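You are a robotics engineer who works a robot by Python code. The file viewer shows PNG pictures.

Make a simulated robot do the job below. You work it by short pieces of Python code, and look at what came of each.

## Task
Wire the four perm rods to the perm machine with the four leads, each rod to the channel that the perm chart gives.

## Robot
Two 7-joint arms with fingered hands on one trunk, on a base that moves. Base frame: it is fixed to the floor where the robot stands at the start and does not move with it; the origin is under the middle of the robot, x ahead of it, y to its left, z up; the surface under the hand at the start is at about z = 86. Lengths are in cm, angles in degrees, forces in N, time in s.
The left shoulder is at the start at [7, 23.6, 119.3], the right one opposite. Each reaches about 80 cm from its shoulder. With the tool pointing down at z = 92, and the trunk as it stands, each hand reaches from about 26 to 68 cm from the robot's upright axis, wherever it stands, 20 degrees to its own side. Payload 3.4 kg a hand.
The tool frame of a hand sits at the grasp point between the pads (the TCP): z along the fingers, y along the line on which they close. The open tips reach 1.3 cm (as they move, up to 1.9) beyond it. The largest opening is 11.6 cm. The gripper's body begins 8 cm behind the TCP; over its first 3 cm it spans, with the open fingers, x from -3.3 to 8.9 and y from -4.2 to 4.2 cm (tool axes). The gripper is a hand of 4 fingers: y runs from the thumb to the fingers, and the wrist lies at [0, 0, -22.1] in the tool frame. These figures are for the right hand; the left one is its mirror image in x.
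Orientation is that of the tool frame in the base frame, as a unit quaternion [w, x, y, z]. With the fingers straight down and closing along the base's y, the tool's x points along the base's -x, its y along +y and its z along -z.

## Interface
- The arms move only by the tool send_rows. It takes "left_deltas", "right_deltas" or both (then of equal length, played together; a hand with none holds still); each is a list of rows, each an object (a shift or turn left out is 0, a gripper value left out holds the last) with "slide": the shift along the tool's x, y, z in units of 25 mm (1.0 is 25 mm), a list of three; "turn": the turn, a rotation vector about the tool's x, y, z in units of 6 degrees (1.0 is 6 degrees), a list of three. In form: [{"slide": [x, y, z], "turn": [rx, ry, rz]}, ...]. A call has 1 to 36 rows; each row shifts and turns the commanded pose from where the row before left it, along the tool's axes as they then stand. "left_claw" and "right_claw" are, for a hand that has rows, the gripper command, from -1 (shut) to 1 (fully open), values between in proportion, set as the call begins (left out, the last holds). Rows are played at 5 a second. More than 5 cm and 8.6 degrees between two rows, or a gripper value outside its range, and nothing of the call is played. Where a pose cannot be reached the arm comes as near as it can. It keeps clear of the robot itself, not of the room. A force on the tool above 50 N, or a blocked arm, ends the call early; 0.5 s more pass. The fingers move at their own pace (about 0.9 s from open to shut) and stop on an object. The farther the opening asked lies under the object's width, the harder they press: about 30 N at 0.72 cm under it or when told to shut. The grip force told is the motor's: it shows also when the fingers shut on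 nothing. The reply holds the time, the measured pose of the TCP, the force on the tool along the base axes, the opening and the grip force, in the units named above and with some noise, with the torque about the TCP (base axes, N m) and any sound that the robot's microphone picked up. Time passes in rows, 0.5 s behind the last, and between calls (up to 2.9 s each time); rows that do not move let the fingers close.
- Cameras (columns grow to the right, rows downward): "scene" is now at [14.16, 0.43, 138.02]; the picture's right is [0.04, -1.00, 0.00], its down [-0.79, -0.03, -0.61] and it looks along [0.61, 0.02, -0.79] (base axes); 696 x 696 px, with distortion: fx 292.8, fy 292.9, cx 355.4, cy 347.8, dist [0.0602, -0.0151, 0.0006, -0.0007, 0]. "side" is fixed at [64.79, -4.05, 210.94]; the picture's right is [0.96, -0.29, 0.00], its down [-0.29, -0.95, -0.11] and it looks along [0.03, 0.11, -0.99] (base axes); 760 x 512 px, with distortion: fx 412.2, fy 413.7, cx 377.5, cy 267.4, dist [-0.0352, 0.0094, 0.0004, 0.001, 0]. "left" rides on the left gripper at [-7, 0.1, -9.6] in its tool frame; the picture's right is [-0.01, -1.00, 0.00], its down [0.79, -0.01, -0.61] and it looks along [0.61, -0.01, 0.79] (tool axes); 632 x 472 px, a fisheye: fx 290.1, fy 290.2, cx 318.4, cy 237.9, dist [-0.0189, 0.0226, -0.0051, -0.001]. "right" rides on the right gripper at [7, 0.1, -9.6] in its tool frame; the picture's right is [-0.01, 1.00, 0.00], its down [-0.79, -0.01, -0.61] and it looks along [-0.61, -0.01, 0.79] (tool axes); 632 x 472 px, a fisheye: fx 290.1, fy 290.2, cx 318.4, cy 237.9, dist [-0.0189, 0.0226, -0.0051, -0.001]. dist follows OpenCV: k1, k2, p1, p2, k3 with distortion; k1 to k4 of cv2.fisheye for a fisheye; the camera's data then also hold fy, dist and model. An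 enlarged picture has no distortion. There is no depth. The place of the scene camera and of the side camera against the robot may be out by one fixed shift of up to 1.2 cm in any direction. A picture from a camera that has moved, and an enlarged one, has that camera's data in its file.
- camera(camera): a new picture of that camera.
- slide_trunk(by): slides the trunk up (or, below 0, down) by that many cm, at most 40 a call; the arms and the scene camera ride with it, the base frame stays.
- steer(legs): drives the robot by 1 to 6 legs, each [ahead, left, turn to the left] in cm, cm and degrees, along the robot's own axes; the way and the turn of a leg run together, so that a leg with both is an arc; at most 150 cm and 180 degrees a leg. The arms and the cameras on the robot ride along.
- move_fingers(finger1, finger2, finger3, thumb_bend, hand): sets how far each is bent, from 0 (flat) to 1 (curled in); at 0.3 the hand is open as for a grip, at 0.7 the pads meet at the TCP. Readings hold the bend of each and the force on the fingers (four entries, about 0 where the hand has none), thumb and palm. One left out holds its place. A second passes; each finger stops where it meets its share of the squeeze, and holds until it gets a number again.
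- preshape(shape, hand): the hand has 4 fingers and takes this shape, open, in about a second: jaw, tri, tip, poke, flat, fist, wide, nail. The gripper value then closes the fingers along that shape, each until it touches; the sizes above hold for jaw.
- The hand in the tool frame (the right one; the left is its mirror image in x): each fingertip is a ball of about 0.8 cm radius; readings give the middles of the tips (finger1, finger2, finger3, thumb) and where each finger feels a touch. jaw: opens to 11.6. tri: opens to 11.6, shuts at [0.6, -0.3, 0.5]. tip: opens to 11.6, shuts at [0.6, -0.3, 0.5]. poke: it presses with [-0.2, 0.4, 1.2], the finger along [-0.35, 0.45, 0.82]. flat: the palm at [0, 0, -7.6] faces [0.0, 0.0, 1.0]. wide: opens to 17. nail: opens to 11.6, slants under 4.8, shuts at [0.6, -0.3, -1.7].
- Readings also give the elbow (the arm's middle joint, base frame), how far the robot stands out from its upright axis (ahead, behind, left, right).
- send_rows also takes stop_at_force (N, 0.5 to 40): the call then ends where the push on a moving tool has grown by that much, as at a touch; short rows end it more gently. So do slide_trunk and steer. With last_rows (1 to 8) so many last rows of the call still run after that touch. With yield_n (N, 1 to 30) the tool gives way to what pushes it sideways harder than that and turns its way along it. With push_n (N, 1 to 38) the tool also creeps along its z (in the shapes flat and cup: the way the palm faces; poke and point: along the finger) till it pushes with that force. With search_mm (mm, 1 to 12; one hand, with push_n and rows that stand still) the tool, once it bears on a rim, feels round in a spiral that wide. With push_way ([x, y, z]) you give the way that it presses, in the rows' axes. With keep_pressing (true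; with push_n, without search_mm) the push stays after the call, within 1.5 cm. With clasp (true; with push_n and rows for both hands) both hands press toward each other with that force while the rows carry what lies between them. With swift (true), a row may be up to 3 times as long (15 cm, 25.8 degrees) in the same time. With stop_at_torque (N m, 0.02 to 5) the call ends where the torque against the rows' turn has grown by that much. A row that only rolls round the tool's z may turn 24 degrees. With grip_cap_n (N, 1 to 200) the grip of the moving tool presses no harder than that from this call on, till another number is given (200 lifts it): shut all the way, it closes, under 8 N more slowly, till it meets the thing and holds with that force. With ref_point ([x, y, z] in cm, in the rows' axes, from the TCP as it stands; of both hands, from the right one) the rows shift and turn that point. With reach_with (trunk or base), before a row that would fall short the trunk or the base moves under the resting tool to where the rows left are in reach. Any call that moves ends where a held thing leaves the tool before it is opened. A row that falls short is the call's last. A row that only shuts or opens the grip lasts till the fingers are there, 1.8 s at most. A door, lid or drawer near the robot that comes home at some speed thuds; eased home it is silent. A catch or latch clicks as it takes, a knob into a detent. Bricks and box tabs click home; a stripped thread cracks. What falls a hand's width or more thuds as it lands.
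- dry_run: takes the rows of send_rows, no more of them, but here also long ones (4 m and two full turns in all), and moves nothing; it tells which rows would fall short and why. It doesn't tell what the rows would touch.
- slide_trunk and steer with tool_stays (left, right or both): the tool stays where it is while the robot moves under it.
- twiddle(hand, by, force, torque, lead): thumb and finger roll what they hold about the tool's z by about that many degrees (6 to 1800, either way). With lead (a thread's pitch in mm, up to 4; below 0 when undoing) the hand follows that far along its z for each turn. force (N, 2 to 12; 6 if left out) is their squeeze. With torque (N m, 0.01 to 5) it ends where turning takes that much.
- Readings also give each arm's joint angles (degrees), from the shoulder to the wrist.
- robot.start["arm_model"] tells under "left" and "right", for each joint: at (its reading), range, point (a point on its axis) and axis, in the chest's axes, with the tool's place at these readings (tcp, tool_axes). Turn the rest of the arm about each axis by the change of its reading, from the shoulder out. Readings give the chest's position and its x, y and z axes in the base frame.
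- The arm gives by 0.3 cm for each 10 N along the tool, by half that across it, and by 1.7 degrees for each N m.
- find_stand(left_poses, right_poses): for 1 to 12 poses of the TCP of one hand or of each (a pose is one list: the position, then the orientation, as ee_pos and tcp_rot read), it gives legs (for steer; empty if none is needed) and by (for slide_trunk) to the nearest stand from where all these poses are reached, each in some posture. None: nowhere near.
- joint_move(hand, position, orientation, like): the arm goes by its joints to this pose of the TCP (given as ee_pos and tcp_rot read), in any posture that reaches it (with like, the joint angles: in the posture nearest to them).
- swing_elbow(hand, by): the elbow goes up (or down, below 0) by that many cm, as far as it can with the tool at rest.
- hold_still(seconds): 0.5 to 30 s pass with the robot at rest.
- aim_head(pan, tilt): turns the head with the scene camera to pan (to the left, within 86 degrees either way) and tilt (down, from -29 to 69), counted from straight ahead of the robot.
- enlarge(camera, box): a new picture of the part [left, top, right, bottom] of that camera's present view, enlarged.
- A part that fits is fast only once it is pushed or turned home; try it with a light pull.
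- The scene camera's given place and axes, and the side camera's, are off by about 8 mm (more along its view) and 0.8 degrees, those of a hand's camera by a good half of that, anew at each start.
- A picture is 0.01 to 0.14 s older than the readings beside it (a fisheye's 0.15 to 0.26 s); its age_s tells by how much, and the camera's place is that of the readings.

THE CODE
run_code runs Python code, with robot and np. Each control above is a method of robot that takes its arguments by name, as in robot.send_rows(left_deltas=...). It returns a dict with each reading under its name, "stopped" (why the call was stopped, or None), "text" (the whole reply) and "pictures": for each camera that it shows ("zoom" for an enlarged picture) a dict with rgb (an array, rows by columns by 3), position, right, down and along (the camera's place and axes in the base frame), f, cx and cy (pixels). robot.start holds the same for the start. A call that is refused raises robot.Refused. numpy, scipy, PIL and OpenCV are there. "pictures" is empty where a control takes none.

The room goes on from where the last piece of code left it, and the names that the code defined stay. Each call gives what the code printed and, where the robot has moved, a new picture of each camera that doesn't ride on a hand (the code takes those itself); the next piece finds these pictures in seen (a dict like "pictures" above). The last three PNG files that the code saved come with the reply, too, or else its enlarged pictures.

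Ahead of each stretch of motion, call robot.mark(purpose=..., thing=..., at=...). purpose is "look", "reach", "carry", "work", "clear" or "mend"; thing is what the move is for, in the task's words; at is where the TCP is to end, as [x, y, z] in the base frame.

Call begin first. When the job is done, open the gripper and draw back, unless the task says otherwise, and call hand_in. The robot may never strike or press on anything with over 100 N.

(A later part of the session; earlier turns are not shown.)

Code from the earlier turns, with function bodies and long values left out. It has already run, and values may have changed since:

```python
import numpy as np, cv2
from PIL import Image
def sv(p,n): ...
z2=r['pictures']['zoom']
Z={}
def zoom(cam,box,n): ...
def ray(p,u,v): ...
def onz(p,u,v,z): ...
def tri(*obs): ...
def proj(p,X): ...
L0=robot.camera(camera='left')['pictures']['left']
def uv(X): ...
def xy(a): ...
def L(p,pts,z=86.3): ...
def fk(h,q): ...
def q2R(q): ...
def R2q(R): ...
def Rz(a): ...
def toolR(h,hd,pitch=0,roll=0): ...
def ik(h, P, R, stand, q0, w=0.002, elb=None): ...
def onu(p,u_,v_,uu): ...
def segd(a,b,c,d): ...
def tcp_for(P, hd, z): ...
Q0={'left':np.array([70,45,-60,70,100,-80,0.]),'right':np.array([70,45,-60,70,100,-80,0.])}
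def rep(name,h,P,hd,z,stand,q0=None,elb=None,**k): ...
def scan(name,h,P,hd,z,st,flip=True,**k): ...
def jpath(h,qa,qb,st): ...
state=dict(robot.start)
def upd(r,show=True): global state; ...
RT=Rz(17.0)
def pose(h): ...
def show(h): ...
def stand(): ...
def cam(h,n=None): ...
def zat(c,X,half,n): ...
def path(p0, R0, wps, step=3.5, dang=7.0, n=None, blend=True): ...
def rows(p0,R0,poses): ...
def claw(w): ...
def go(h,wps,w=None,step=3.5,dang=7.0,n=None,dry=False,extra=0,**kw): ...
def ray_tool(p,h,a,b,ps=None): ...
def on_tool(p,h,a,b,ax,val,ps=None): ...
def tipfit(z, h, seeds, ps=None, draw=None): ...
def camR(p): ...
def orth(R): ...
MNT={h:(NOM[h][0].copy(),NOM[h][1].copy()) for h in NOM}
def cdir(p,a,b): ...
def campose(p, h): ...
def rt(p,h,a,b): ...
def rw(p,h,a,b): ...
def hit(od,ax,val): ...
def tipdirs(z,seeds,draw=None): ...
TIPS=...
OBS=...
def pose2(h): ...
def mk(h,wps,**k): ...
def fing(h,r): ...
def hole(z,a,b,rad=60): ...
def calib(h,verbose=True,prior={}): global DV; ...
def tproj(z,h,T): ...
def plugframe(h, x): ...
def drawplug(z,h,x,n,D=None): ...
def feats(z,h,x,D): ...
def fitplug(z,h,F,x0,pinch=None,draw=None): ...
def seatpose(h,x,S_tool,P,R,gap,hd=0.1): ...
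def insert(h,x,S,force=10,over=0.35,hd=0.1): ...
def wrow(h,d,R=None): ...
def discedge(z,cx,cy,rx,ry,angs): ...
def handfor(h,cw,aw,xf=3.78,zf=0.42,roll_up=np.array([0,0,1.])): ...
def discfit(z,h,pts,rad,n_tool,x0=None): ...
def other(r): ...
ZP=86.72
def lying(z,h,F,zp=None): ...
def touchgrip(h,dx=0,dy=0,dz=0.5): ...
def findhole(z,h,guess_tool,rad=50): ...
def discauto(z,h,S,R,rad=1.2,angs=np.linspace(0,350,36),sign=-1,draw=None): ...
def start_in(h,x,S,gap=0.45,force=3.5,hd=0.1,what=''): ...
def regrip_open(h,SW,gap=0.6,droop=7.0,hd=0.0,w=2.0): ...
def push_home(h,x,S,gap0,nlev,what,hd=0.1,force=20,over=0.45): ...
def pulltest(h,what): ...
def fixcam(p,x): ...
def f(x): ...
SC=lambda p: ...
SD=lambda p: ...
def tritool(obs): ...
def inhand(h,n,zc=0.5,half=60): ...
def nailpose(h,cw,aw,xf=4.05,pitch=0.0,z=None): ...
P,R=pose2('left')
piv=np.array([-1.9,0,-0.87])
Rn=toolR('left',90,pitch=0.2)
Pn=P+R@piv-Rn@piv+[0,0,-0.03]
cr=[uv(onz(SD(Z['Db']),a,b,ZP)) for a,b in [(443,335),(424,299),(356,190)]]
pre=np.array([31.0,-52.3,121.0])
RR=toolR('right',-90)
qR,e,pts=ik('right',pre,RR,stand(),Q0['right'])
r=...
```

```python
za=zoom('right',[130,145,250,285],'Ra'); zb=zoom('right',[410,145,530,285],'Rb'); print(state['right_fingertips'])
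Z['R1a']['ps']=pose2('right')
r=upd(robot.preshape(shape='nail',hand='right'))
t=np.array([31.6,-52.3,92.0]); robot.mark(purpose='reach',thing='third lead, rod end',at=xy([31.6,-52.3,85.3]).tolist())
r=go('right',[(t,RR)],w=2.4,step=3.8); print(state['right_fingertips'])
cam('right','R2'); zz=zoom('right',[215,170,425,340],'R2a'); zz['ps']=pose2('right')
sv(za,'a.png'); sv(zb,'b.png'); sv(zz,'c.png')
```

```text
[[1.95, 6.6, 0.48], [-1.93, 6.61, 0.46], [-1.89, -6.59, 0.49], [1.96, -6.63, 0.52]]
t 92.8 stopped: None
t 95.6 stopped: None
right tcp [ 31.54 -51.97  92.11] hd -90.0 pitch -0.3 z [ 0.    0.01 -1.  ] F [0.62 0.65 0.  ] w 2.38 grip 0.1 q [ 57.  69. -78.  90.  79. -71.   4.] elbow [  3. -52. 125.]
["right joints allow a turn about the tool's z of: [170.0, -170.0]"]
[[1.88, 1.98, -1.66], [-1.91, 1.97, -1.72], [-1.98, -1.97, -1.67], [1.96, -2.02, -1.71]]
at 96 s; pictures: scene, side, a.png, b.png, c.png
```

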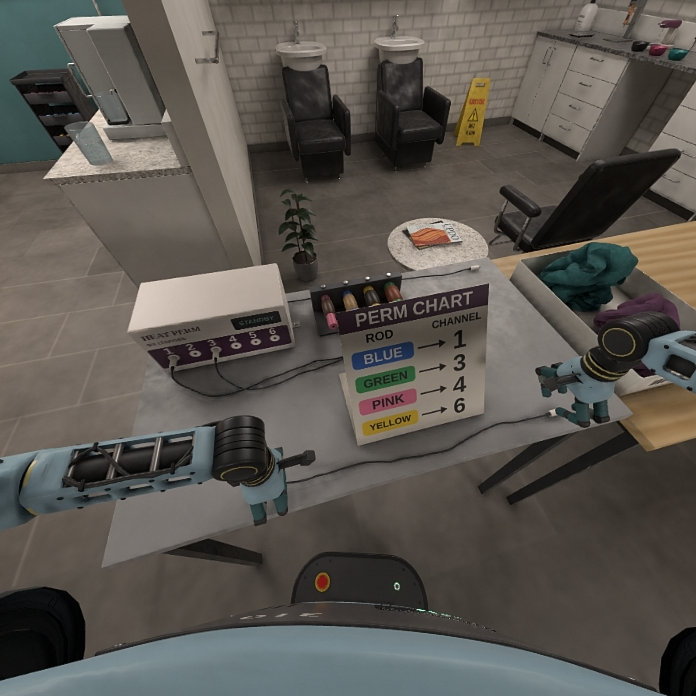

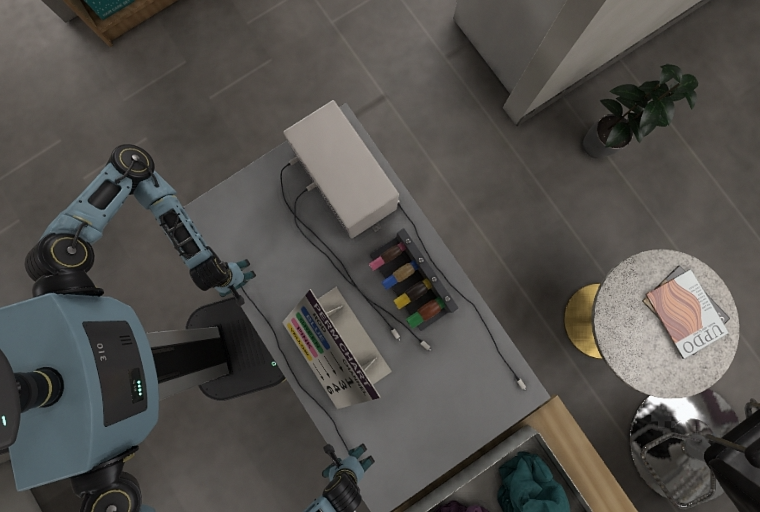

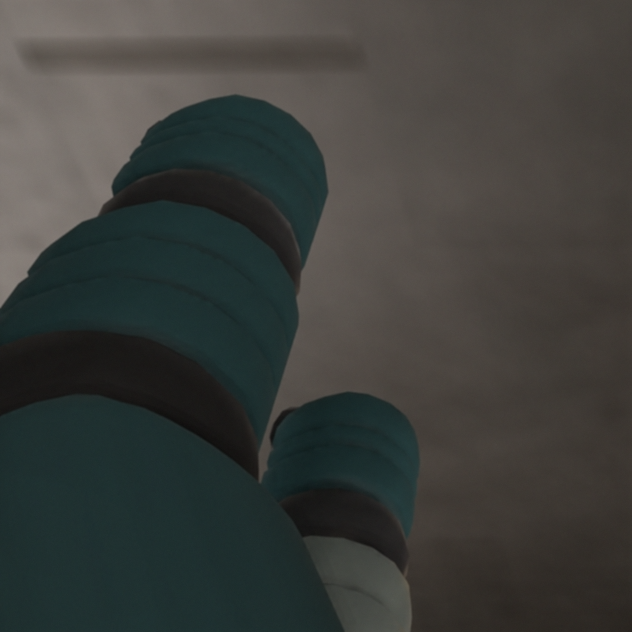

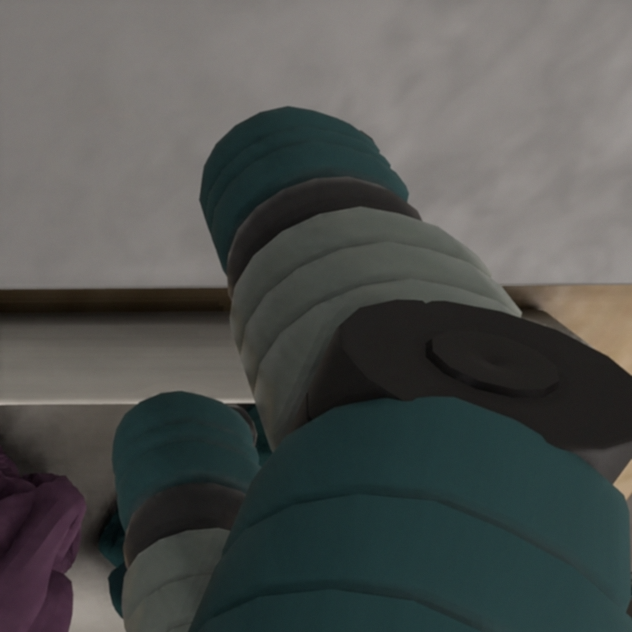

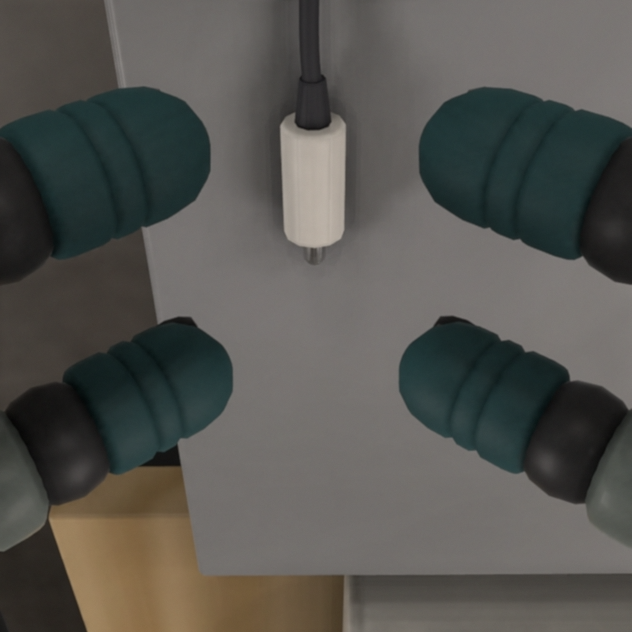

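```python
t1=tipdirs(Z['R2a'],[(143,155,67,-80,50),(487,155,67,130,260),(180,376,53,-50,60),(452,376,53,120,230)],draw='a.png')
t2=tipdirs(Z['R1'],[(166,177,16,-170,30),(474,177,16,150,350),(186,245,14,-150,30)])
TIPS['right']=[(d,np.array(T)) for (d,a),T in zip(t1,[(1.9,-2.0,-1.7),(1.9,2.0,-1.7),(-1.9,-2.0,-1.7),(-1.9,2.0,-1.7)])]+[(d,np.array(T)) for (d,a),T in zip(t2,[(1.9,-6.6,.5),(1.9,6.6,.5),(-1.9,-6.6,.5)])]
print([0.8/np.sin(a) for d,a in t1])
OBS['right']=[('pinC','R1a',322,440),('pinC','R2a',314,262),('corner','R1',297,200),('corner','R2a',201,574)]
XR=calib('right',prior={'pinC':(2,86.72,0.1),'corner':(2,86.0,0.1)})
print([np.linalg.norm(T-MNT['right'][0]) for d,T in TIPS['right'][:4]])
cR,aR=lying(Z['R2a'],'right',dict(el=299,er=327,kb=130,kl=295,kr=331,bl=280,br=347,fb=248,fl=284,fr=345,pb=265,px=314))
```

```text
[np.float64(10.14394962830208), np.float64(10.112468371107113), np.float64(12.347969017588042), np.float64(12.346103489933144)]
mount [-0.43 -0.14 -0.28  0.03  0.23 -0.16] sd [0.07 0.07 0.07 0.28 0.27 0.24] chi2 10.0 dof 29
corner [ 27.43 -71.76  85.96] [0.17 0.29 0.09]
pinC [ 31.56 -57.13  86.7 ] [0.11 0.15 0.1 ]
[np.float64(9.62316001298402), np.float64(9.637942635082233), np.float64(11.938609361042085), np.float64(11.95052815055481)]
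front [ 31.6  -56.04 -89.71] res [ 0.4 -0.5  0.7  0.3  0.3  0.7 -1.1 -0.6  0.4 -1.  -0.4  0.4]
at 96 s; pictures: a.png
```

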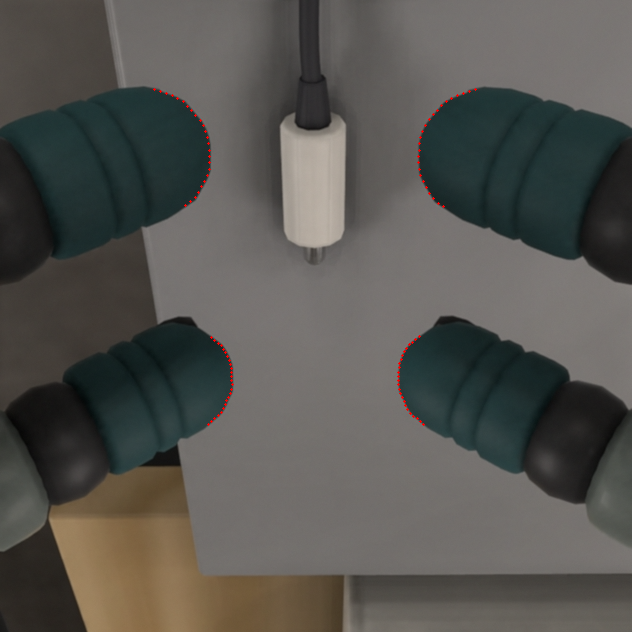

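```python
def naildown(h,cw,aw,xf=3.75,pitch=-1.0,via=[],step=2.0):
    G,RG=nailpose(h,cw,aw,xf=xf,pitch=pitch,z=85.75)
    P,R=pose2(h); ps=path(P,R,via+[(G+[0,0,2.0],RG),(G,RG)],step=step)
    r=upd(robot.send_rows(**{h+'_deltas':rows(P,R,ps)})); 
    if r['stopped']: show(h); return r
    r=upd(robot.send_rows(**{h+'_deltas':[{'slide':[0,0,0.08]}]*2+[{'slide':[0,0,0.06]}]*4},stop_at_force=4)); show(h); fing(h,r); return r
r=naildown('right',cR,aR)
inhand('right','R3a',-1.3,70);
```

```text
t 97.2 stopped: None
t 99.1 stopped: stopped in row 6 (right hand): the force on the tool changed by as much as was asked; the commanded pose now lies on the row's line, as far along as the tool got
right tcp [ 31.58 -52.37  85.14] hd -89.9 pitch -1.0 z [-0.    0.02 -1.  ] F [-0.68  0.52  0.4 ] w 2.38 grip 0.0 q [ 51.  62. -80.  78.  78. -63.   0.] elbow [  5. -50. 122.]
[[1.88, 1.98, -1.66], [-1.84, 1.95, -1.79], [-1.98, -1.97, -1.67], [1.96, -2.02, -1.71]] [0.1, 0.1, 0.7, 0.1, 0.0, 0.0] ['left_touch: [-, [1.83, 0.61, -1.62], [1.85, -0.67, -1.64], -]', 'right_touch: [-, -, [-2.28, -1.84, -0.81], -]']
at 99 s; pictures: scene, side, R3a.png
```

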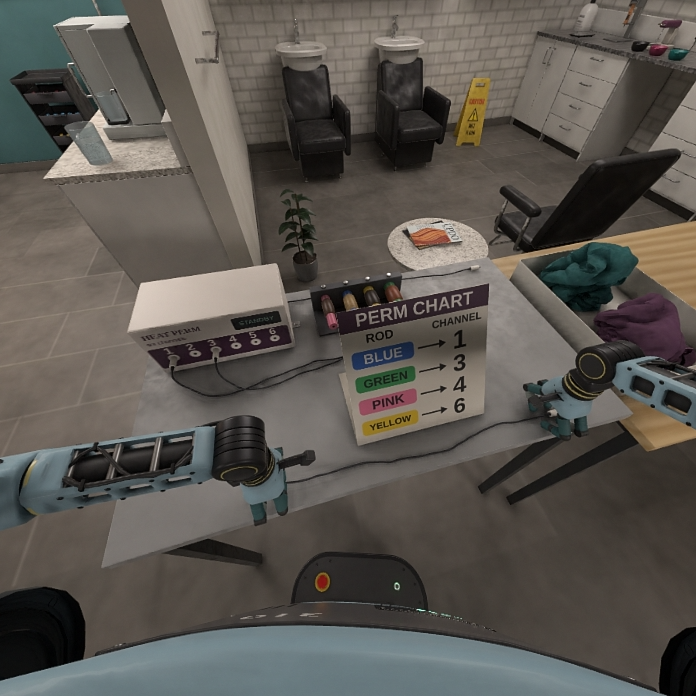

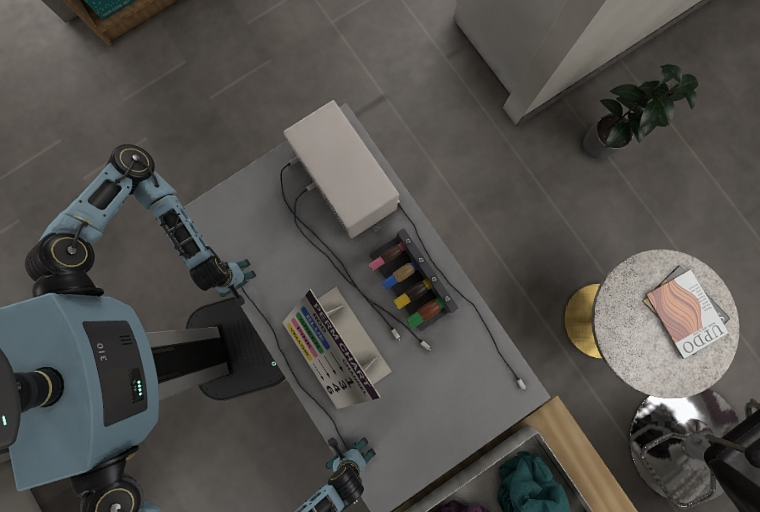

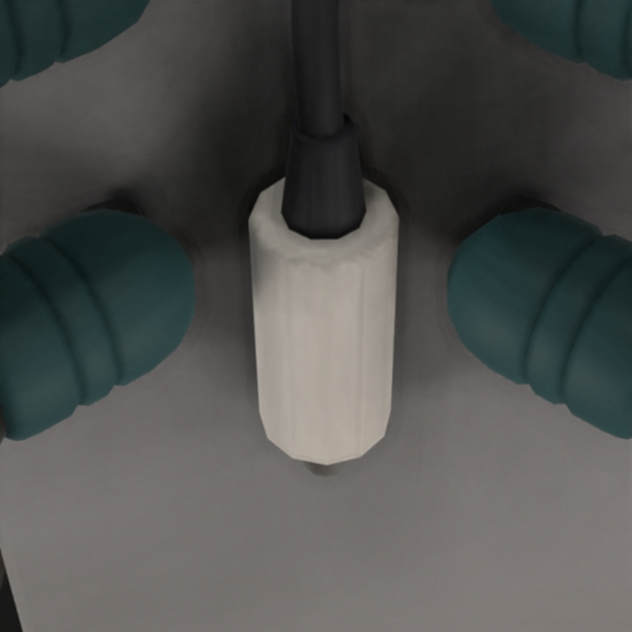

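```python
xr3=fitplug(Z['R3a'],'right',dict(eb=139,el=291,er=358,kb=240,kl=281,kr=366,bl=249,br=399,fb=464,fl=259,fr=392,pb=476,px=323),[-3.75,0,-1.5,0,0])
r=upd(robot.send_rows(right_deltas=[{'slide':[0,0,0.04]},{},{},{}],right_claw=-1,grip_cap_n=12)); show('right'); fing('right',r); other(r)
inhand('right','R4a',-1.3,70)
print('rib',[uv(onz(SD(Z['Dc']),a,b,86.5)) for a,b in [(268,405),(78,117)]],'base',[uv(onz(SD(Z['Dc']),a,b,86.3)) for a,b in [(350,492),(35,10)]])
print('rods',[uv(onz(SD(z2),a,b,91.4)) for a,b in [(208,224),(256,299),(306,374),(358,447)]])
print('green edges',[uv(onz(SD(Z['Dc']),a,b,91.4)) for a,b in [(432,196),(468,247),(500,140),(538,203)]],'rack base',uv(onz(SD(Z['Dc']),514,259,86.8)))
CT=(np.array([50.3,-9.35,112.4]),np.array([50.25,-39.25,112.4]))
for st in [(20,-22,10,134),(19,-24,15,136),(17,-20,15,134),(20,-32,20,136),(18,-40,30,136)]:
    print(st)
    scan('ch4','left',(63.5,14.4),0,90,st); scan('pink','right',(64.5,-10.6),0,89.8,st); scan('prepink','right',(61,-10.6),0,90,st); scan('A-r','right',(59.3,-30.3),-90,87.3,st); scan('A-rn','right',(58.3,-30.3),-90,85.2,st);scan('blue','right',(61,-17),0,89.8,st)
```

```text
plug [-3.55  0.04 -1.73  0.07  0.92] sd [0.06 0.01 0.04 0.14 0.42] rms 1.26 pin tip [-4.51  0.05 -1.75]
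t 100.5 stopped: None
right tcp [ 31.64 -52.35  85.14] hd -90.0 pitch -1.1 z [ 0.    0.02 -1.  ] F [-0.18 -0.26  2.8 ] w 0.11 grip 11.9 q [ 51.  62. -80.  78.  78. -62.   0.] elbow [  5. -50. 122.]
[[1.9, 0.73, -1.7], [-1.8, 1.45, -1.82], [-1.86, -1.33, -1.88], [1.9, -0.59, -1.65]] [0.0, 2.5, 2.3, 0.0, 2.2, 0.0] ['left_touch: [-, [1.78, 0.59, -1.59], [1.98, -0.66, -1.6], -]', 'right_touch: [-, [-1.94, 0.78, -1.48], [-1.96, -0.71, -1.6], [1.48, -0.13, -1.13]]']
[]
rib [array([ 53.36, -33.19,  86.5 ]), array([ 53.21, -15.3 ,  86.5 ])] base [array([ 54.45, -39.23,  86.3 ]), array([54.36, -9.3 , 86.3 ])]
rods [array([ 66.19, -10.63,  91.4 ]), array([ 66.09, -17.18,  91.4 ]), array([ 66.11, -23.75,  91.4 ]), array([ 66.33, -30.2 ,  91.4 ])]
green edges [array([ 66.2, -28.7,  91.4]), array([ 66.3, -31.8,  91.4]), array([ 70.62, -28.26,  91.4 ]), array([ 70.45, -31.92,  91.4 ])] rack base [ 68.17 -33.98  86.8 ]
(20, -22, 10, 134)
ch4   l 116:25.6(j2 42,j4 85,j5 50,j7 -73) 122:26.2(j2 50,j4 85,j5 66,j7 -65) 128:26.3(j2 50,j4 85,j5 81,j7 -61) 134:26.3(j2 40,j4 85,j5 100,j7 -61) 135:26.2(j2 37,j4 85,j5 106,j7 -62)
pink  r 116: 3.8(j2 1,j4 67,j5 45,j7 -19) 122: 9.5(j2 3,j4 67,j5 69,j7 -10) 128:11.3(j2 -3,j4 67,j5 92,j7 -8) 134:11.4(j2 -16,j4 67,j5 126,j7 -15) 134:11.4(j2 -17,j4 68,j5 127,j7 -16)
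prepinkr 116: 3.8(j2 4,j4 76,j5 48,j7 -11) 122: 8.1(j2 4,j4 76,j5 68,j7 -3) 128: 8.7(j2 -1,j4 76,j5 87,j7 1) 134: 8.7(j2 -13,j4 76,j5 112,j7 -3) 135: 8.5(j2 -18,j4 76,j5 124,j7 -7)
A-r   r 116: 4.2(j2 38,j4 102,j5 47,j7 72) 122: 6.7(j2 39,j4 102,j5 59,j7 81) 128: 8.4(j2 32,j4 102,j5 69,j7 89) 134: 8.9(j2 19,j4 102,j5 81,j7 95) 135: 8.9(j2 17,j4 102,j5 83,j7 96)
A-rn  r 116: 3.9(j2 38,j4 100,j5 46,j7 73) 122: 6.0(j2 37,j4 100,j5 58,j7 84) 128: 7.6(j2 29,j4 100,j5 69,j7 93) 133: 8.0(j2 16,j4 100,j5 79,j7 99) 133: 8.0(j2 16,j4 100,j5 79,j7 99)
blue  r 116: 4.1(j2 18,j4 90,j5 49,j7 -10) 122: 8.1(j2 18,j4 90,j5 65,j7 -2) 128: 8.7(j2 12,j4 90,j5 79,j7 3) 134: 8.8(j2 2,j4 90,j5 96,j7 4) 137: 8.7(j2 -7,j4 90,j5 110,j7 -0)
(19, -24, 15, 136)
ch4   l 118:24.8(j2 33,j4 71,j5 49,j7 -80) 124:25.7(j2 40,j4 71,j5 70,j7 -72) 130:25.9(j2 37,j4 71,j5 92,j7 -70) 135:25.7(j2 26,j4 71,j5 119,j7 -75) 135:25.7(j2 26,j4 71,j5 119,j7 -75)
pink  r 118: 5.6(j2 3,j4 63,j5 46,j7 -18) 124:10.3(j2 4,j4 63,j5 72,j7 -10) 130:11.5(j2 -3,j4 63,j5 99,j7 -8) 134:11.5(j2 -13,j4 63,j5 125,j7 -14) 134:11.4(j2 -13,j4 64,j5 125,j7 -14)
prepinkr 118: 5.4(j2 6,j4 72,j5 49,j7 -10) 124: 8.4(j2 5,j4 72,j5 70,j7 -2) 130: 8.7(j2 -1,j4 72,j5 91,j7 1) 135: 8.6(j2 -15,j4 72,j5 121,j7 -5) 135: 8.6(j2 -15,j4 72,j5 121,j7 -5)
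A-r   r 118: 5.0(j2 39,j4 99,j5 47,j7 74) 124: 7.6(j2 39,j4 99,j5 59,j7 85) 130: 8.8(j2 32,j4 99,j5 70,j7 93) 135: 9.0(j2 19,j4 99,j5 81,j7 99) 135: 9.0(j2 19,j4 99,j5 81,j7 99)
A-rn  r 118: 4.4(j2 38,j4 97,j5 46,j7 76) 124: 6.8(j2 37,j4 97,j5 59,j7 88) 130: 8.0(j2 27,j4 97,j5 70,j7 97) 133: 8.2(j2 18,j4 97,j5 77,j7 102) 133: 8.2(j2 18,j4 97,j5 77,j7 102)
blue  r 118: 5.7(j2 19,j4 86,j5 50,j7 -9) 124: 8.5(j2 19,j4 86,j5 66,j7 -0) 130: 8.8(j2 12,j4 86,j5 81,j7 5) 136: 8.8(j2 -1,j4 86,j5 102,j7 4) 137: 8.7(j2 -4,j4 86,j5 107,j7 3)
(17, -20, 15, 134)
ch4   l 116:25.4(j2 28,j4 71,j5 47,j7 -76) 122:26.0(j2 35,j4 71,j5 69,j7 -68) 128:26.2(j2 33,j4 71,j5 89,j7 -65) 134:26.0(j2 22,j4 71,j5 118,j7 -70) 134:25.9(j2 20,j4 71,j5 121,j7 -71)
pink  r 116: 3.6(j2 11,j4 72,j5 47,j7 -20) 122: 9.2(j2 13,j4 72,j5 69,j7 -12) 128:11.2(j2 9,j4 72,j5 89,j7 -9) 134:11.5(j2 -4,j4 72,j5 118,j7 -14) 134:11.5(j2 -6,j4 73,j5 123,j7 -16)
prepinkr 116: 3.5(j2 14,j4 81,j5 49,j7 -13) 122: 7.8(j2 15,j4 81,j5 67,j7 -4) 128: 8.6(j2 10,j4 81,j5 84,j7 -0) 134: 8.7(j2 -1,j4 81,j5 106,j7 -2) 136: 8.6(j2 -7,j4 81,j5 118,j7 -6)
A-r   r 116: 3.0(j2 44,j4 103,j5 47,j7 66) 122: 5.8(j2 48,j4 103,j5 59,j7 76) 128: 7.9(j2 43,j4 103,j5 69,j7 84) 134: 8.7(j2 30,j4 103,j5 80,j7 90) 134: 8.7(j2 29,j4 103,j5 81,j7 91)
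A-rn  r 116: 2.7(j2 44,j4 101,j5 46,j7 68) 122: 4.9(j2 47,j4 101,j5 58,j7 79) 128: 7.1(j2 40,j4 101,j5 68,j7 87) 133: 7.7(j2 27,j4 101,j5 77,j7 94) 133: 7.7(j2 27,j4 101,j5 77,j7 94)
blue  r 116: 3.3(j2 27,j4 93,j5 49,j7 -13) 122: 7.7(j2 28,j4 93,j5 64,j7 -5) 128: 8.6(j2 24,j4 93,j5 77,j7 0) 134: 8.7(j2 13,j4 93,j5 93,j7 2) 137: 8.7(j2 5,j4 93,j5 104,j7 -0)
(20, -32, 20, 136)
ch4   l 118:21.1(j2 25,j4 54,j5 41,j7 -99) 124:23.2(j2 34,j4 54,j5 74,j7 -90) 130:23.7(j2 31,j4 54,j5 107,j7 -90) 132:23.4(j2 23,j4 54,j5 131,j7 -96) 133:23.5(j2 23,j4 54,j5 131,j7 -95)
pink  r 118: 5.3(j2 -12,j4 45,j5 32,j7 -22) 124: 9.9(j2 -8,j4 45,j5 75,j7 -11) 130:11.0(j2 -17,j4 45,j5 119,j7 -14) 131:11.0(j2 -20,j4 46,j5 130,j7 -16) 131:11.0(j2 -20,j4 47,j5 130,j7 -15)
prepinkr 118: 5.2(j2 -7,j4 56,j5 42,j7 -12) 124: 8.3(j2 -6,j4 56,j5 73,j7 -2) 130: 8.6(j2 -14,j4 56,j5 105,j7 -2) 133: 8.5(j2 -21,j4 56,j5 127,j7 -8) 133: 8.4(j2 -21,j4 57,j5 127,j7 -7)
A-r   r 118: 7.2(j2 32,j4 95,j5 48,j7 85) 124: 9.0(j2 30,j4 95,j5 61,j7 95) 130: 9.3(j2 22,j4 95,j5 74,j7 102) 135: 9.2(j2 9,j4 95,j5 87,j7 106) 135: 9.2(j2 9,j4 95,j5 87,j7 106)
A-rn  r 118: 6.6(j2 31,j4 92,j5 48,j7 87) 124: 8.3(j2 28,j4 92,j5 62,j7 97) 130: 8.6(j2 17,j4 92,j5 75,j7 105) 133: 8.5(j2 8,j4 93,j5 84,j7 109) 133: 8.5(j2 8,j4 93,j5 84,j7 109)
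blue  r 118: 6.9(j2 10,j4 76,j5 50,j7 -5) 124: 8.8(j2 9,j4 76,j5 69,j7 4) 130: 8.8(j2 2,j4 76,j5 88,j7 7) 135: 8.8(j2 -12,j4 76,j5 117,j7 1) 136: 8.7(j2 -11,j4 76,j5 117,j7 2)
(18, -40, 30, 136)
ch4   l 125:16.1(j2 7,j4 12,j5 55,j7 -116)X 125:16.0(j2 7,j4 11,j5 75,j7 -116)X 125:16.0(j2 7,j4 11,j5 73,j7 -116)X 125:16.0(j2 4,j4 10,j5 32,j7 -119)X 126:16.1(j2 3,j4 8,j5 15,j7 -121)X
pink  r 123: 7.3(j2 -22,j4 17,j5 20,j7 -27)X 125: 7.8(j2 -21,j4 12,j5 72,j7 -24)X 125: 7.8(j2 -23,j4 9,j5 46,j7 -27)X 125: 7.8(j2 -23,j4 9,j5 48,j7 -27)X 125: 7.9(j2 -23,j4 8,j5 49,j7 -27)X
prepinkr 120: 4.8(j2 -21,j4 31,j5 14,j7 -23) 124: 7.0(j2 -15,j4 29,j5 74,j7 -12) 128: 7.6(j2 -22,j4 30,j5 133,j7 -15) 128: 7.7(j2 -21,j4 33,j5 132,j7 -14) 129: 7.7(j2 -21,j4 35,j5 132,j7 -13)X
A-r   r 118: 8.0(j2 29,j4 87,j5 50,j7 89) 124: 9.2(j2 29,j4 87,j5 65,j7 98) 130: 9.3(j2 21,j4 87,j5 80,j7 103) 135: 9.2(j2 9,j4 88,j5 97,j7 104) 135: 9.2(j2 9,j4 88,j5 97,j7 104)
A-rn  r 118: 7.4(j2 28,j4 85,j5 50,j7 91) 124: 8.6(j2 26,j4 85,j5 66,j7 100) 130: 8.6(j2 16,j4 85,j5 83,j7 106) 133: 8.4(j2 7,j4 85,j5 94,j7 106) 133: 8.4(j2 7,j4 85,j5 94,j7 106)
blue  r 118: 6.3(j2 5,j4 63,j5 46,j7 -7) 124: 8.7(j2 6,j4 63,j5 72,j7 2) 130: 8.8(j2 -0,j4 63,j5 99,j7 3) 134: 8.6(j2 -10,j4 63,j5 125,j7 -3) 134: 8.6(j2 -10,j4 63,j5 125,j7 -3)
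at 101 s; pictures: scene, side, R4a.png
```

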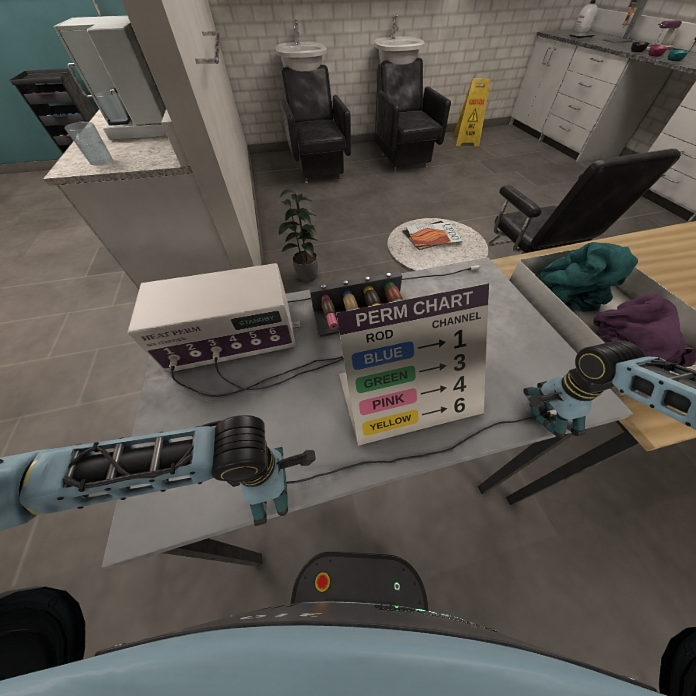

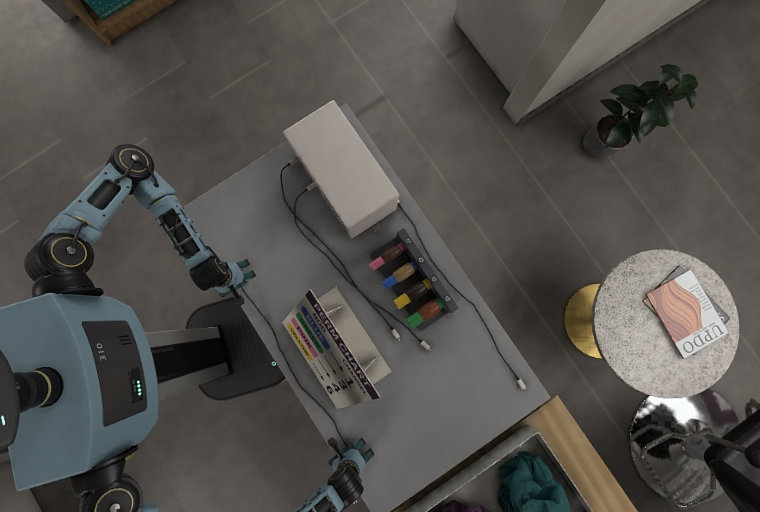

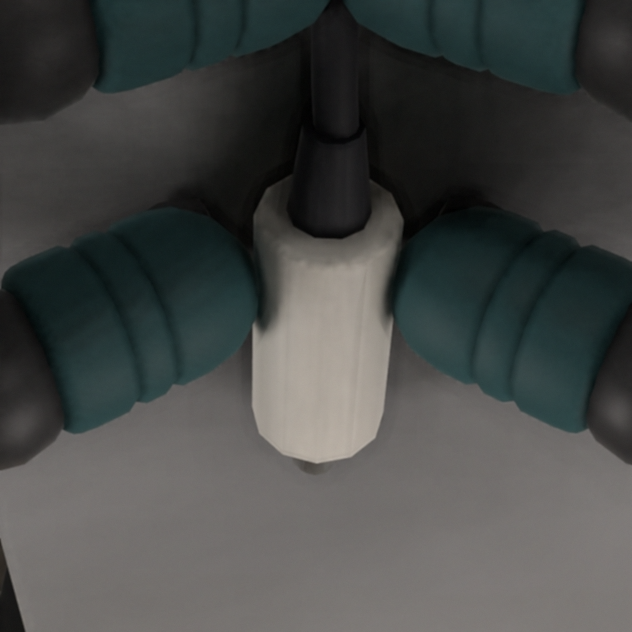

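```python
def rwb(p,h,a,b): o,d=rw(p,h,a,b); return xy(o),xy(d)
def tri2(*rs):
    A=np.zeros((3,3));b=np.zeros(3)
    for o,d in rs: M=np.eye(3)-np.outer(d,d);A+=M;b+=M@o
    X=np.linalg.solve(A,b); return X,[round(float(np.linalg.norm(np.cross(d,X-o))),2) for o,d in rs]
print(tri2(rwb(L0,'left',399,335),ray(SD(Z['i']),305,237)))
print(tri2(rwb(L0,'left',353,313),ray(SD(Z['i']),325,232)))
for x in (15,17,19,21): print(x,hit(rwb(L0,'left',430,301),0,x),hit(rwb(L0,'left',353,313),0,x),hit(ray(SD(Z['i']),343,290),0,x))
zoom('side',[0,270,200,510],'Dt'); Image.fromarray(L0['rgb'][260:472,260:520]).resize((1040,848)).save('a.png')
```

```text
(array([ 10.83,   9.63, 109.05]), [0.33, 0.33])
(array([  8.81,  12.83, 101.99]), [2.27, 2.27])
15 [ 15.     5.52 106.48] [ 15.    15.92 108.08] [ 15.     0.8  110.67]
17 [ 17.     6.58 108.12] [ 17.    16.24 109.61] [ 17.     0.61 114.68]
19 [ 19.     7.64 109.77] [ 19.    16.55 111.14] [ 19.     0.41 118.69]
21 [ 21.     8.7  111.42] [ 21.    16.87 112.67] [ 21.     0.22 122.7 ]
at 101 s; pictures: Dt.png, a.png
```

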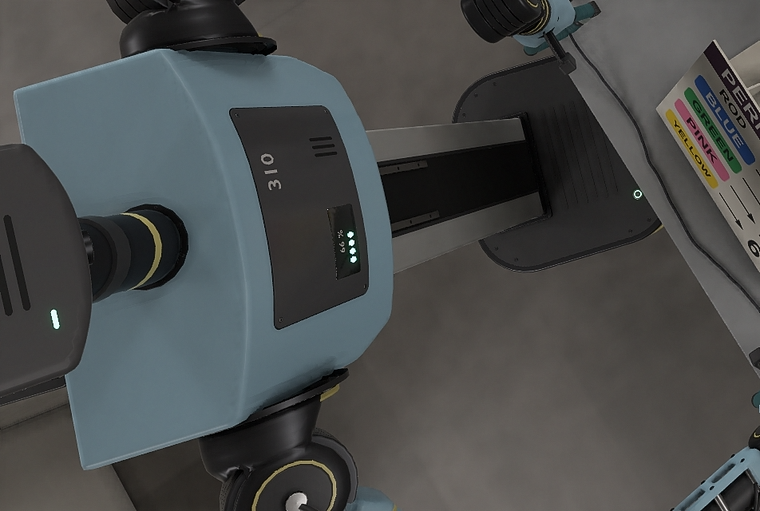

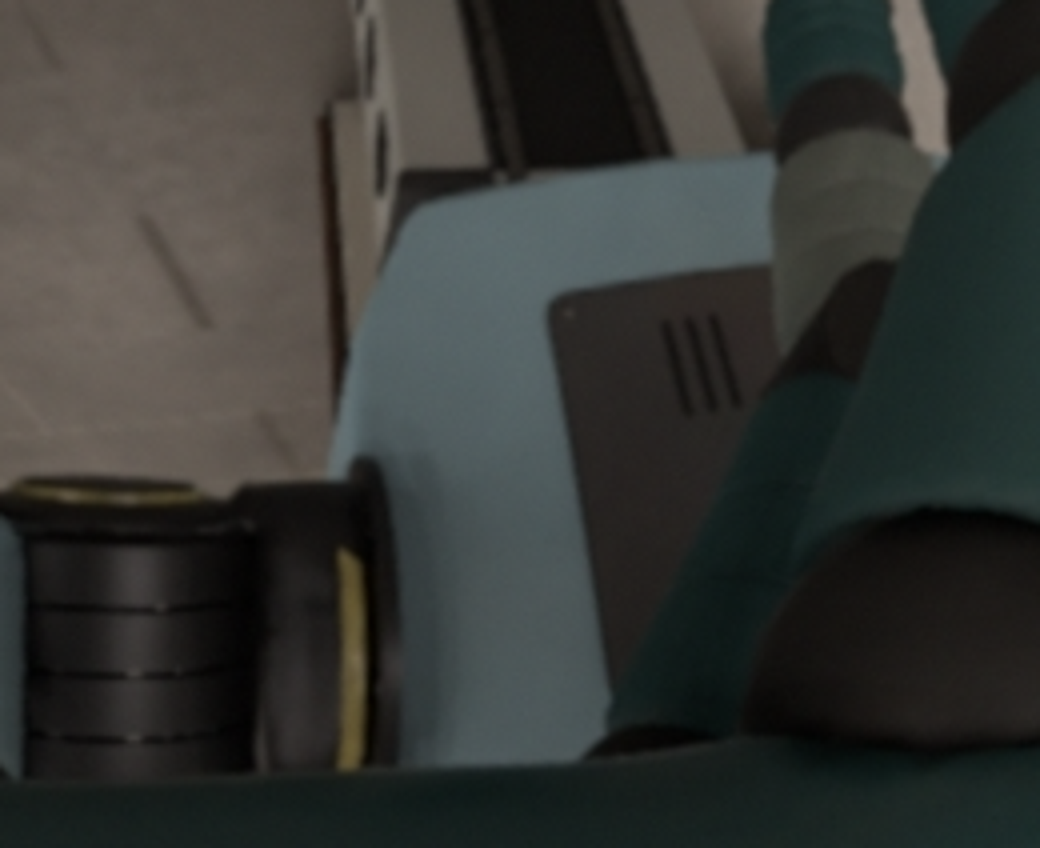

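```python
def both(wl,wr,step=3.2,dang=7.0,dry=False,**kw):
    Pl,Rl=pose2('left'); Pr,Rr=pose2('right')
    n=max(len(path(Pl,Rl,wl,step=step,dang=dang)),len(path(Pr,Rr,wr,step=step,dang=dang)))
    a=dict(left_deltas=rows(Pl,Rl,path(Pl,Rl,wl,n=n)),right_deltas=rows(Pr,Rr,path(Pr,Rr,wr,n=n)))
    if dry: print(n,robot.dry_run(**a)['text']); return
    r=upd(robot.send_rows(**a,**kw)); show('left'); show('right'); other(r); print(state['left_finger forces'],state['right_finger forces']); return r
robot.mark(purpose='carry',thing='third lead round the chart',at=xy([38,-0.5,116]).tolist())
r=upd(robot.slide_trunk(by=7)); show('left'); show('right'); print(state['left_finger forces'],state['right_finger forces'],stand())
wl=[([35,11,105],toolR('left',85)),([42,21,114],toolR('left',50))]
wr=[([32.5,-42,106],toolR('right',-90)),([35,-22,114],toolR('right',-85)),([38,-0.5,116],toolR('right',-60))]
both(wl,wr,dry=True)
```

```text
t 101.8 stopped: None
left tcp [31.03  8.49 94.44] hd 90.0 pitch 0.4 z [-0.    0.01 -1.  ] F [-0.37 -0.52 -0.1 ] w 0.06 grip 11.7 q [ 34.  57. -80. 129.  42. -81.  91.] elbow [ 30.  38. 124.]
right tcp [ 31.59 -52.44  91.93] hd -89.9 pitch -1.1 z [ 0.    0.02 -1.  ] F [-0.43 -0.39  0.7 ] w 0.06 grip 12.3 q [ 51.  62. -79.  78.  78. -62.  -0.] elbow [  5. -50. 129.]
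[0.0, 9.6, 9.0, 0.0, 0.1, 0.0] [0.1, 9.3, 9.5, 0.1, 0.0, 0.1] (np.float64(0.26429358682904), np.float64(-0.19582875161998228), -16.9, np.float64(138.13))
22 every row is in reach
left fingertips at the last pose, as now bent (base frame): [[34.0, 30.4, 116.1], [36.0, 33.7, 116.1], [33.7, 34.7, 116.1], [32.8, 30.9, 116.1]]
right fingertips at the last pose, as now bent (base frame): [[35.3, 12.7, 117.6], [38.5, 10.4, 117.6], [36.8, 8.7, 117.7], [34.5, 11.8, 117.6]]
at 102 s; pictures: scene, side
```

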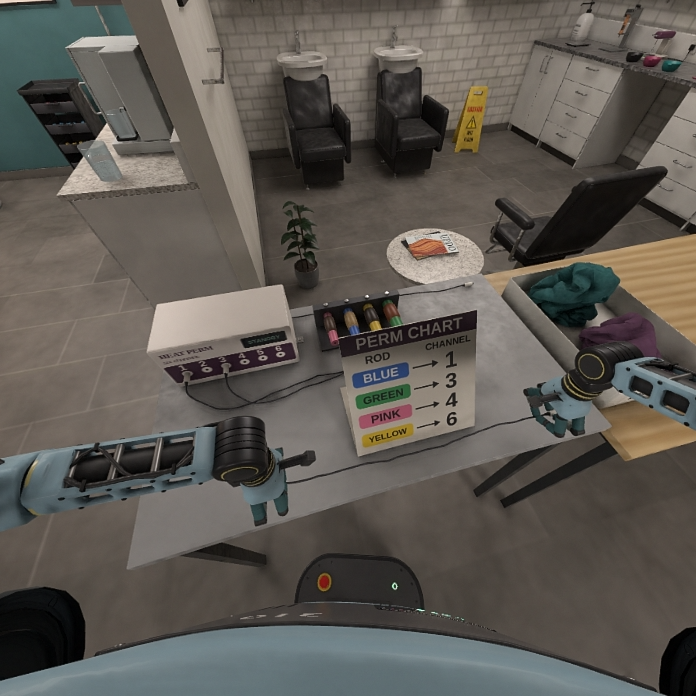

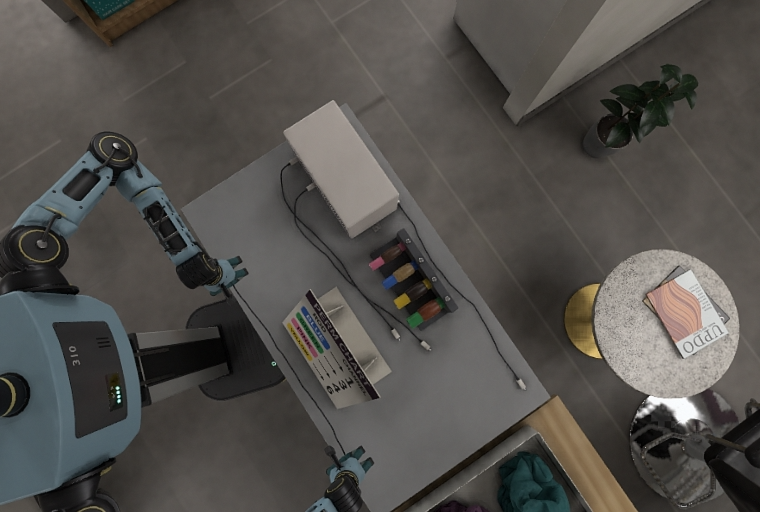

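```python
zat('scene',(68,-20,91.4),50,'S34')
wl=[([35,11,105],toolR('left',82)),([42,22,114],toolR('left',35))]
wr=[([32.5,-42,106],toolR('right',-90)),([35,-22,114],toolR('right',-80)),([38,-0.5,116],toolR('right',-45))]
r=both(wl,wr)
```

```text
t 107.6 stopped: None
left tcp [ 42.2   21.86 114.23] hd 35.5 pitch -0.2 z [-0. -0. -1.] F [ 0.15  0.48 -0.5 ] w 0.08 grip 4.9 q [ 53.  92. -57. 133.  88. -87.   4.] elbow [ 23.  46. 138.]
right tcp [ 37.85  -0.31 115.91] hd -44.9 pitch -0.1 z [-0. -0. -1.] F [-0.42  0.34  0.1 ] w 0.05 grip 12.3 q [  78.   -3.  -80.   90.   78. -101.   29.] elbow [ 27. -28. 133.]
[]
[0.0, 3.9, 3.4, 0.1, 0.0, 0.0] [0.1, 9.2, 9.2, 0.1, 0.0, 0.1]
at 108 s; pictures: scene, side, S34.png
```

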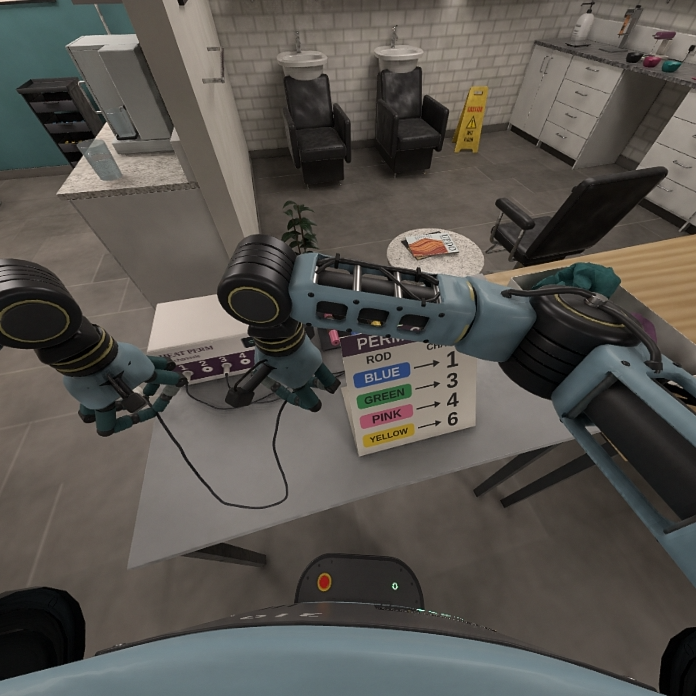

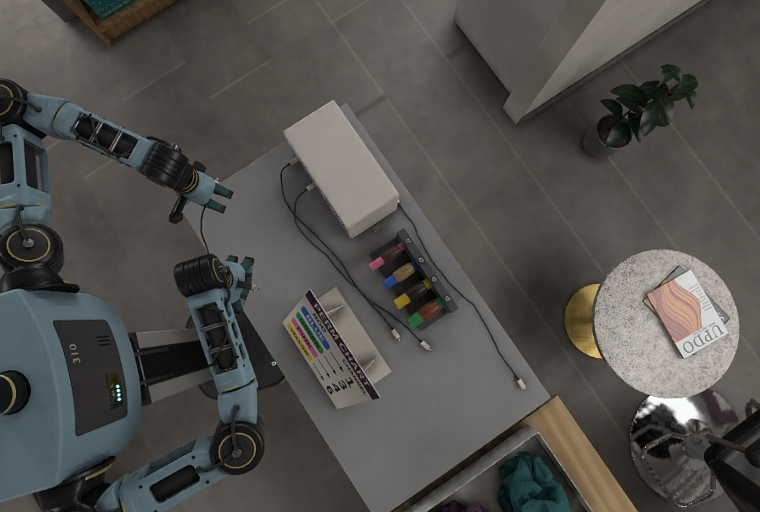

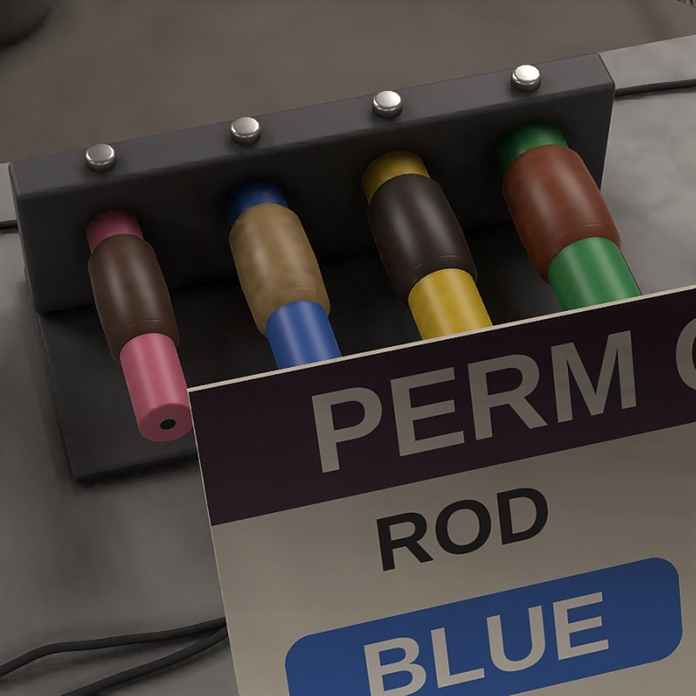

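```python
fing('left',r); fing('right',r)
inhand('left','L35a',-1.3,70); inhand('right','R5a',-1.3,70); zat('scene',(44,23.5,115),40,'S35');
```

```text
[[-1.91, 0.67, -1.72], [1.86, 1.26, -1.75], [1.88, -1.2, -1.77], [-1.97, -0.63, -1.78]] [0.0, 3.9, 3.4, 0.1, 0.0, 0.0] ['left_touch: [-, [1.86, 0.73, -1.45], [1.82, -0.68, -1.5], -]', 'right_touch: [-, [-1.82, 0.76, -1.8], [-1.88, -0.52, -1.77], -]']
[[1.89, 0.71, -1.85], [-1.99, 1.12, -1.75], [-1.83, -1.21, -1.94], [1.93, -0.49, -1.77]] [0.1, 9.2, 9.2, 0.1, 0.0, 0.1] ['left_touch: [-, [1.86, 0.73, -1.45], [1.82, -0.68, -1.5], -]', 'right_touch: [-, [-1.82, 0.76, -1.8], [-1.88, -0.52, -1.77], -]']
at 108 s; pictures: L35a.png, R5a.png, S35.png
```

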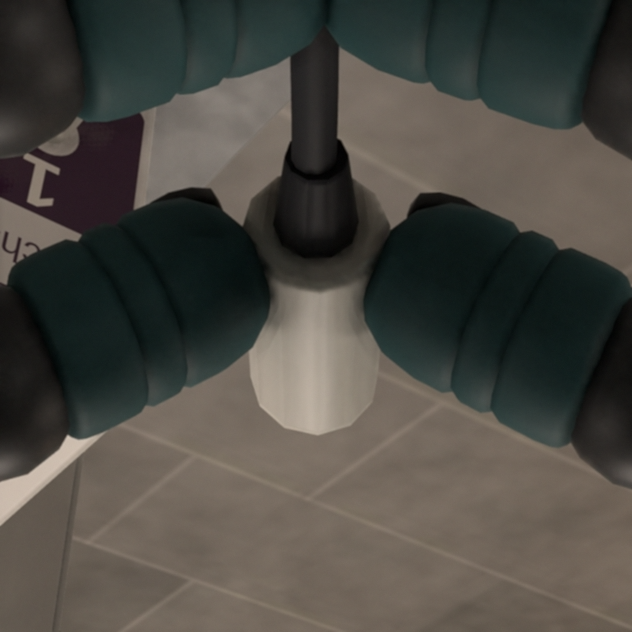

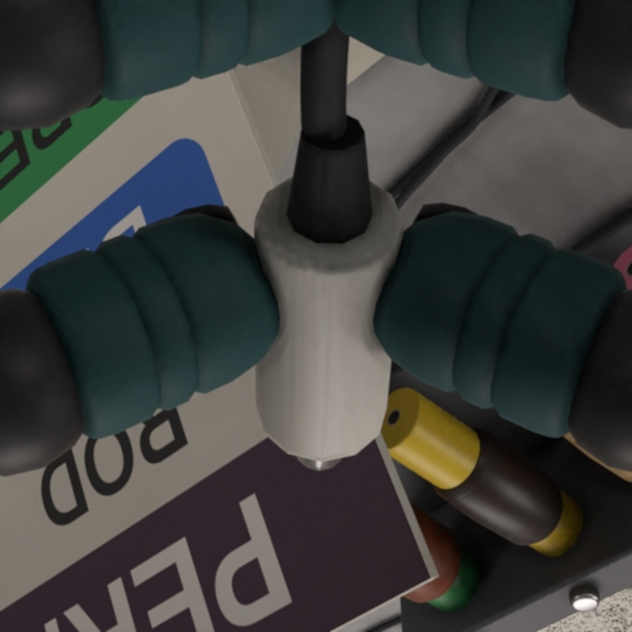

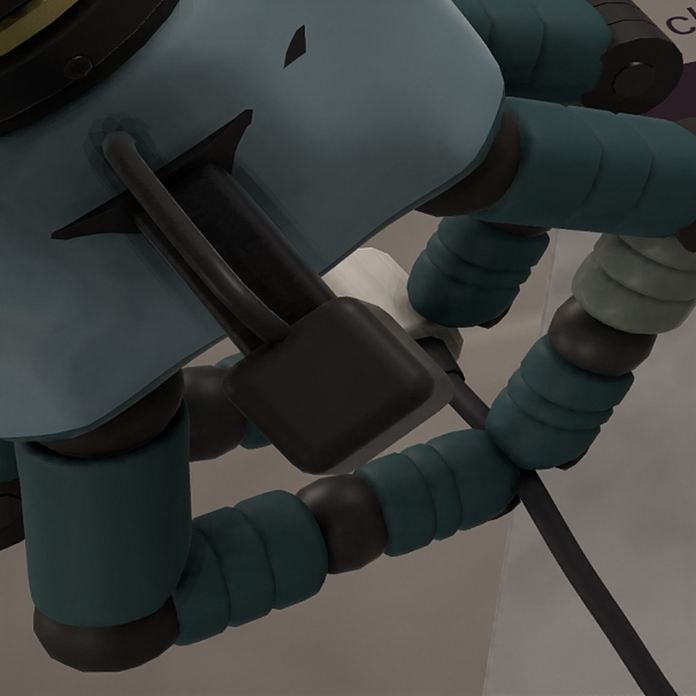

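```python
robot.mark(purpose='carry',thing='third lead to channel 4 and the pink rod',at=xy([57,-3,116]).tolist())
r=upd(robot.steer(legs=[[24.5,-19,27]])); show('left'); show('right'); other(r); print(stand(),state['robot x, y, heading'],state['left_finger forces'],state['right_finger forces'])
cam('left','L36'); cam('right','R6');
```

```text
t 110.2 stopped: None
left tcp [ 50.22  18.69 114.12] hd 62.1 pitch 0.1 z [-0.  0. -1.] F [ 0.   0.  -0.3] w 0.08 grip 5.1 q [ 53.  92. -57. 133.  88. -86.   4.] elbow [ 22.  32. 138.]
right tcp [ 56.59  -3.05 115.74] hd -17.8 pitch 0.2 z [ 0.   -0.01 -1.  ] F [ 0.4  -0.75  0.5 ] w 0.05 grip 12.1 q [  78.   -3.  -80.   90.   78. -101.   29.] elbow [ 59. -33. 133.]
[]
(np.float64(22.919783225511463), np.float64(-19.775177291128472), 10.100000000000001, np.float64(137.96)) [27.49, -12.59, 27.1] [0.0, 3.8, 3.3, 0.0, 0.0, 0.0] [0.0, 9.2, 9.1, 0.1, 0.1, 0.0]
at 110 s; pictures: scene, side, L36.png, R6.png
```

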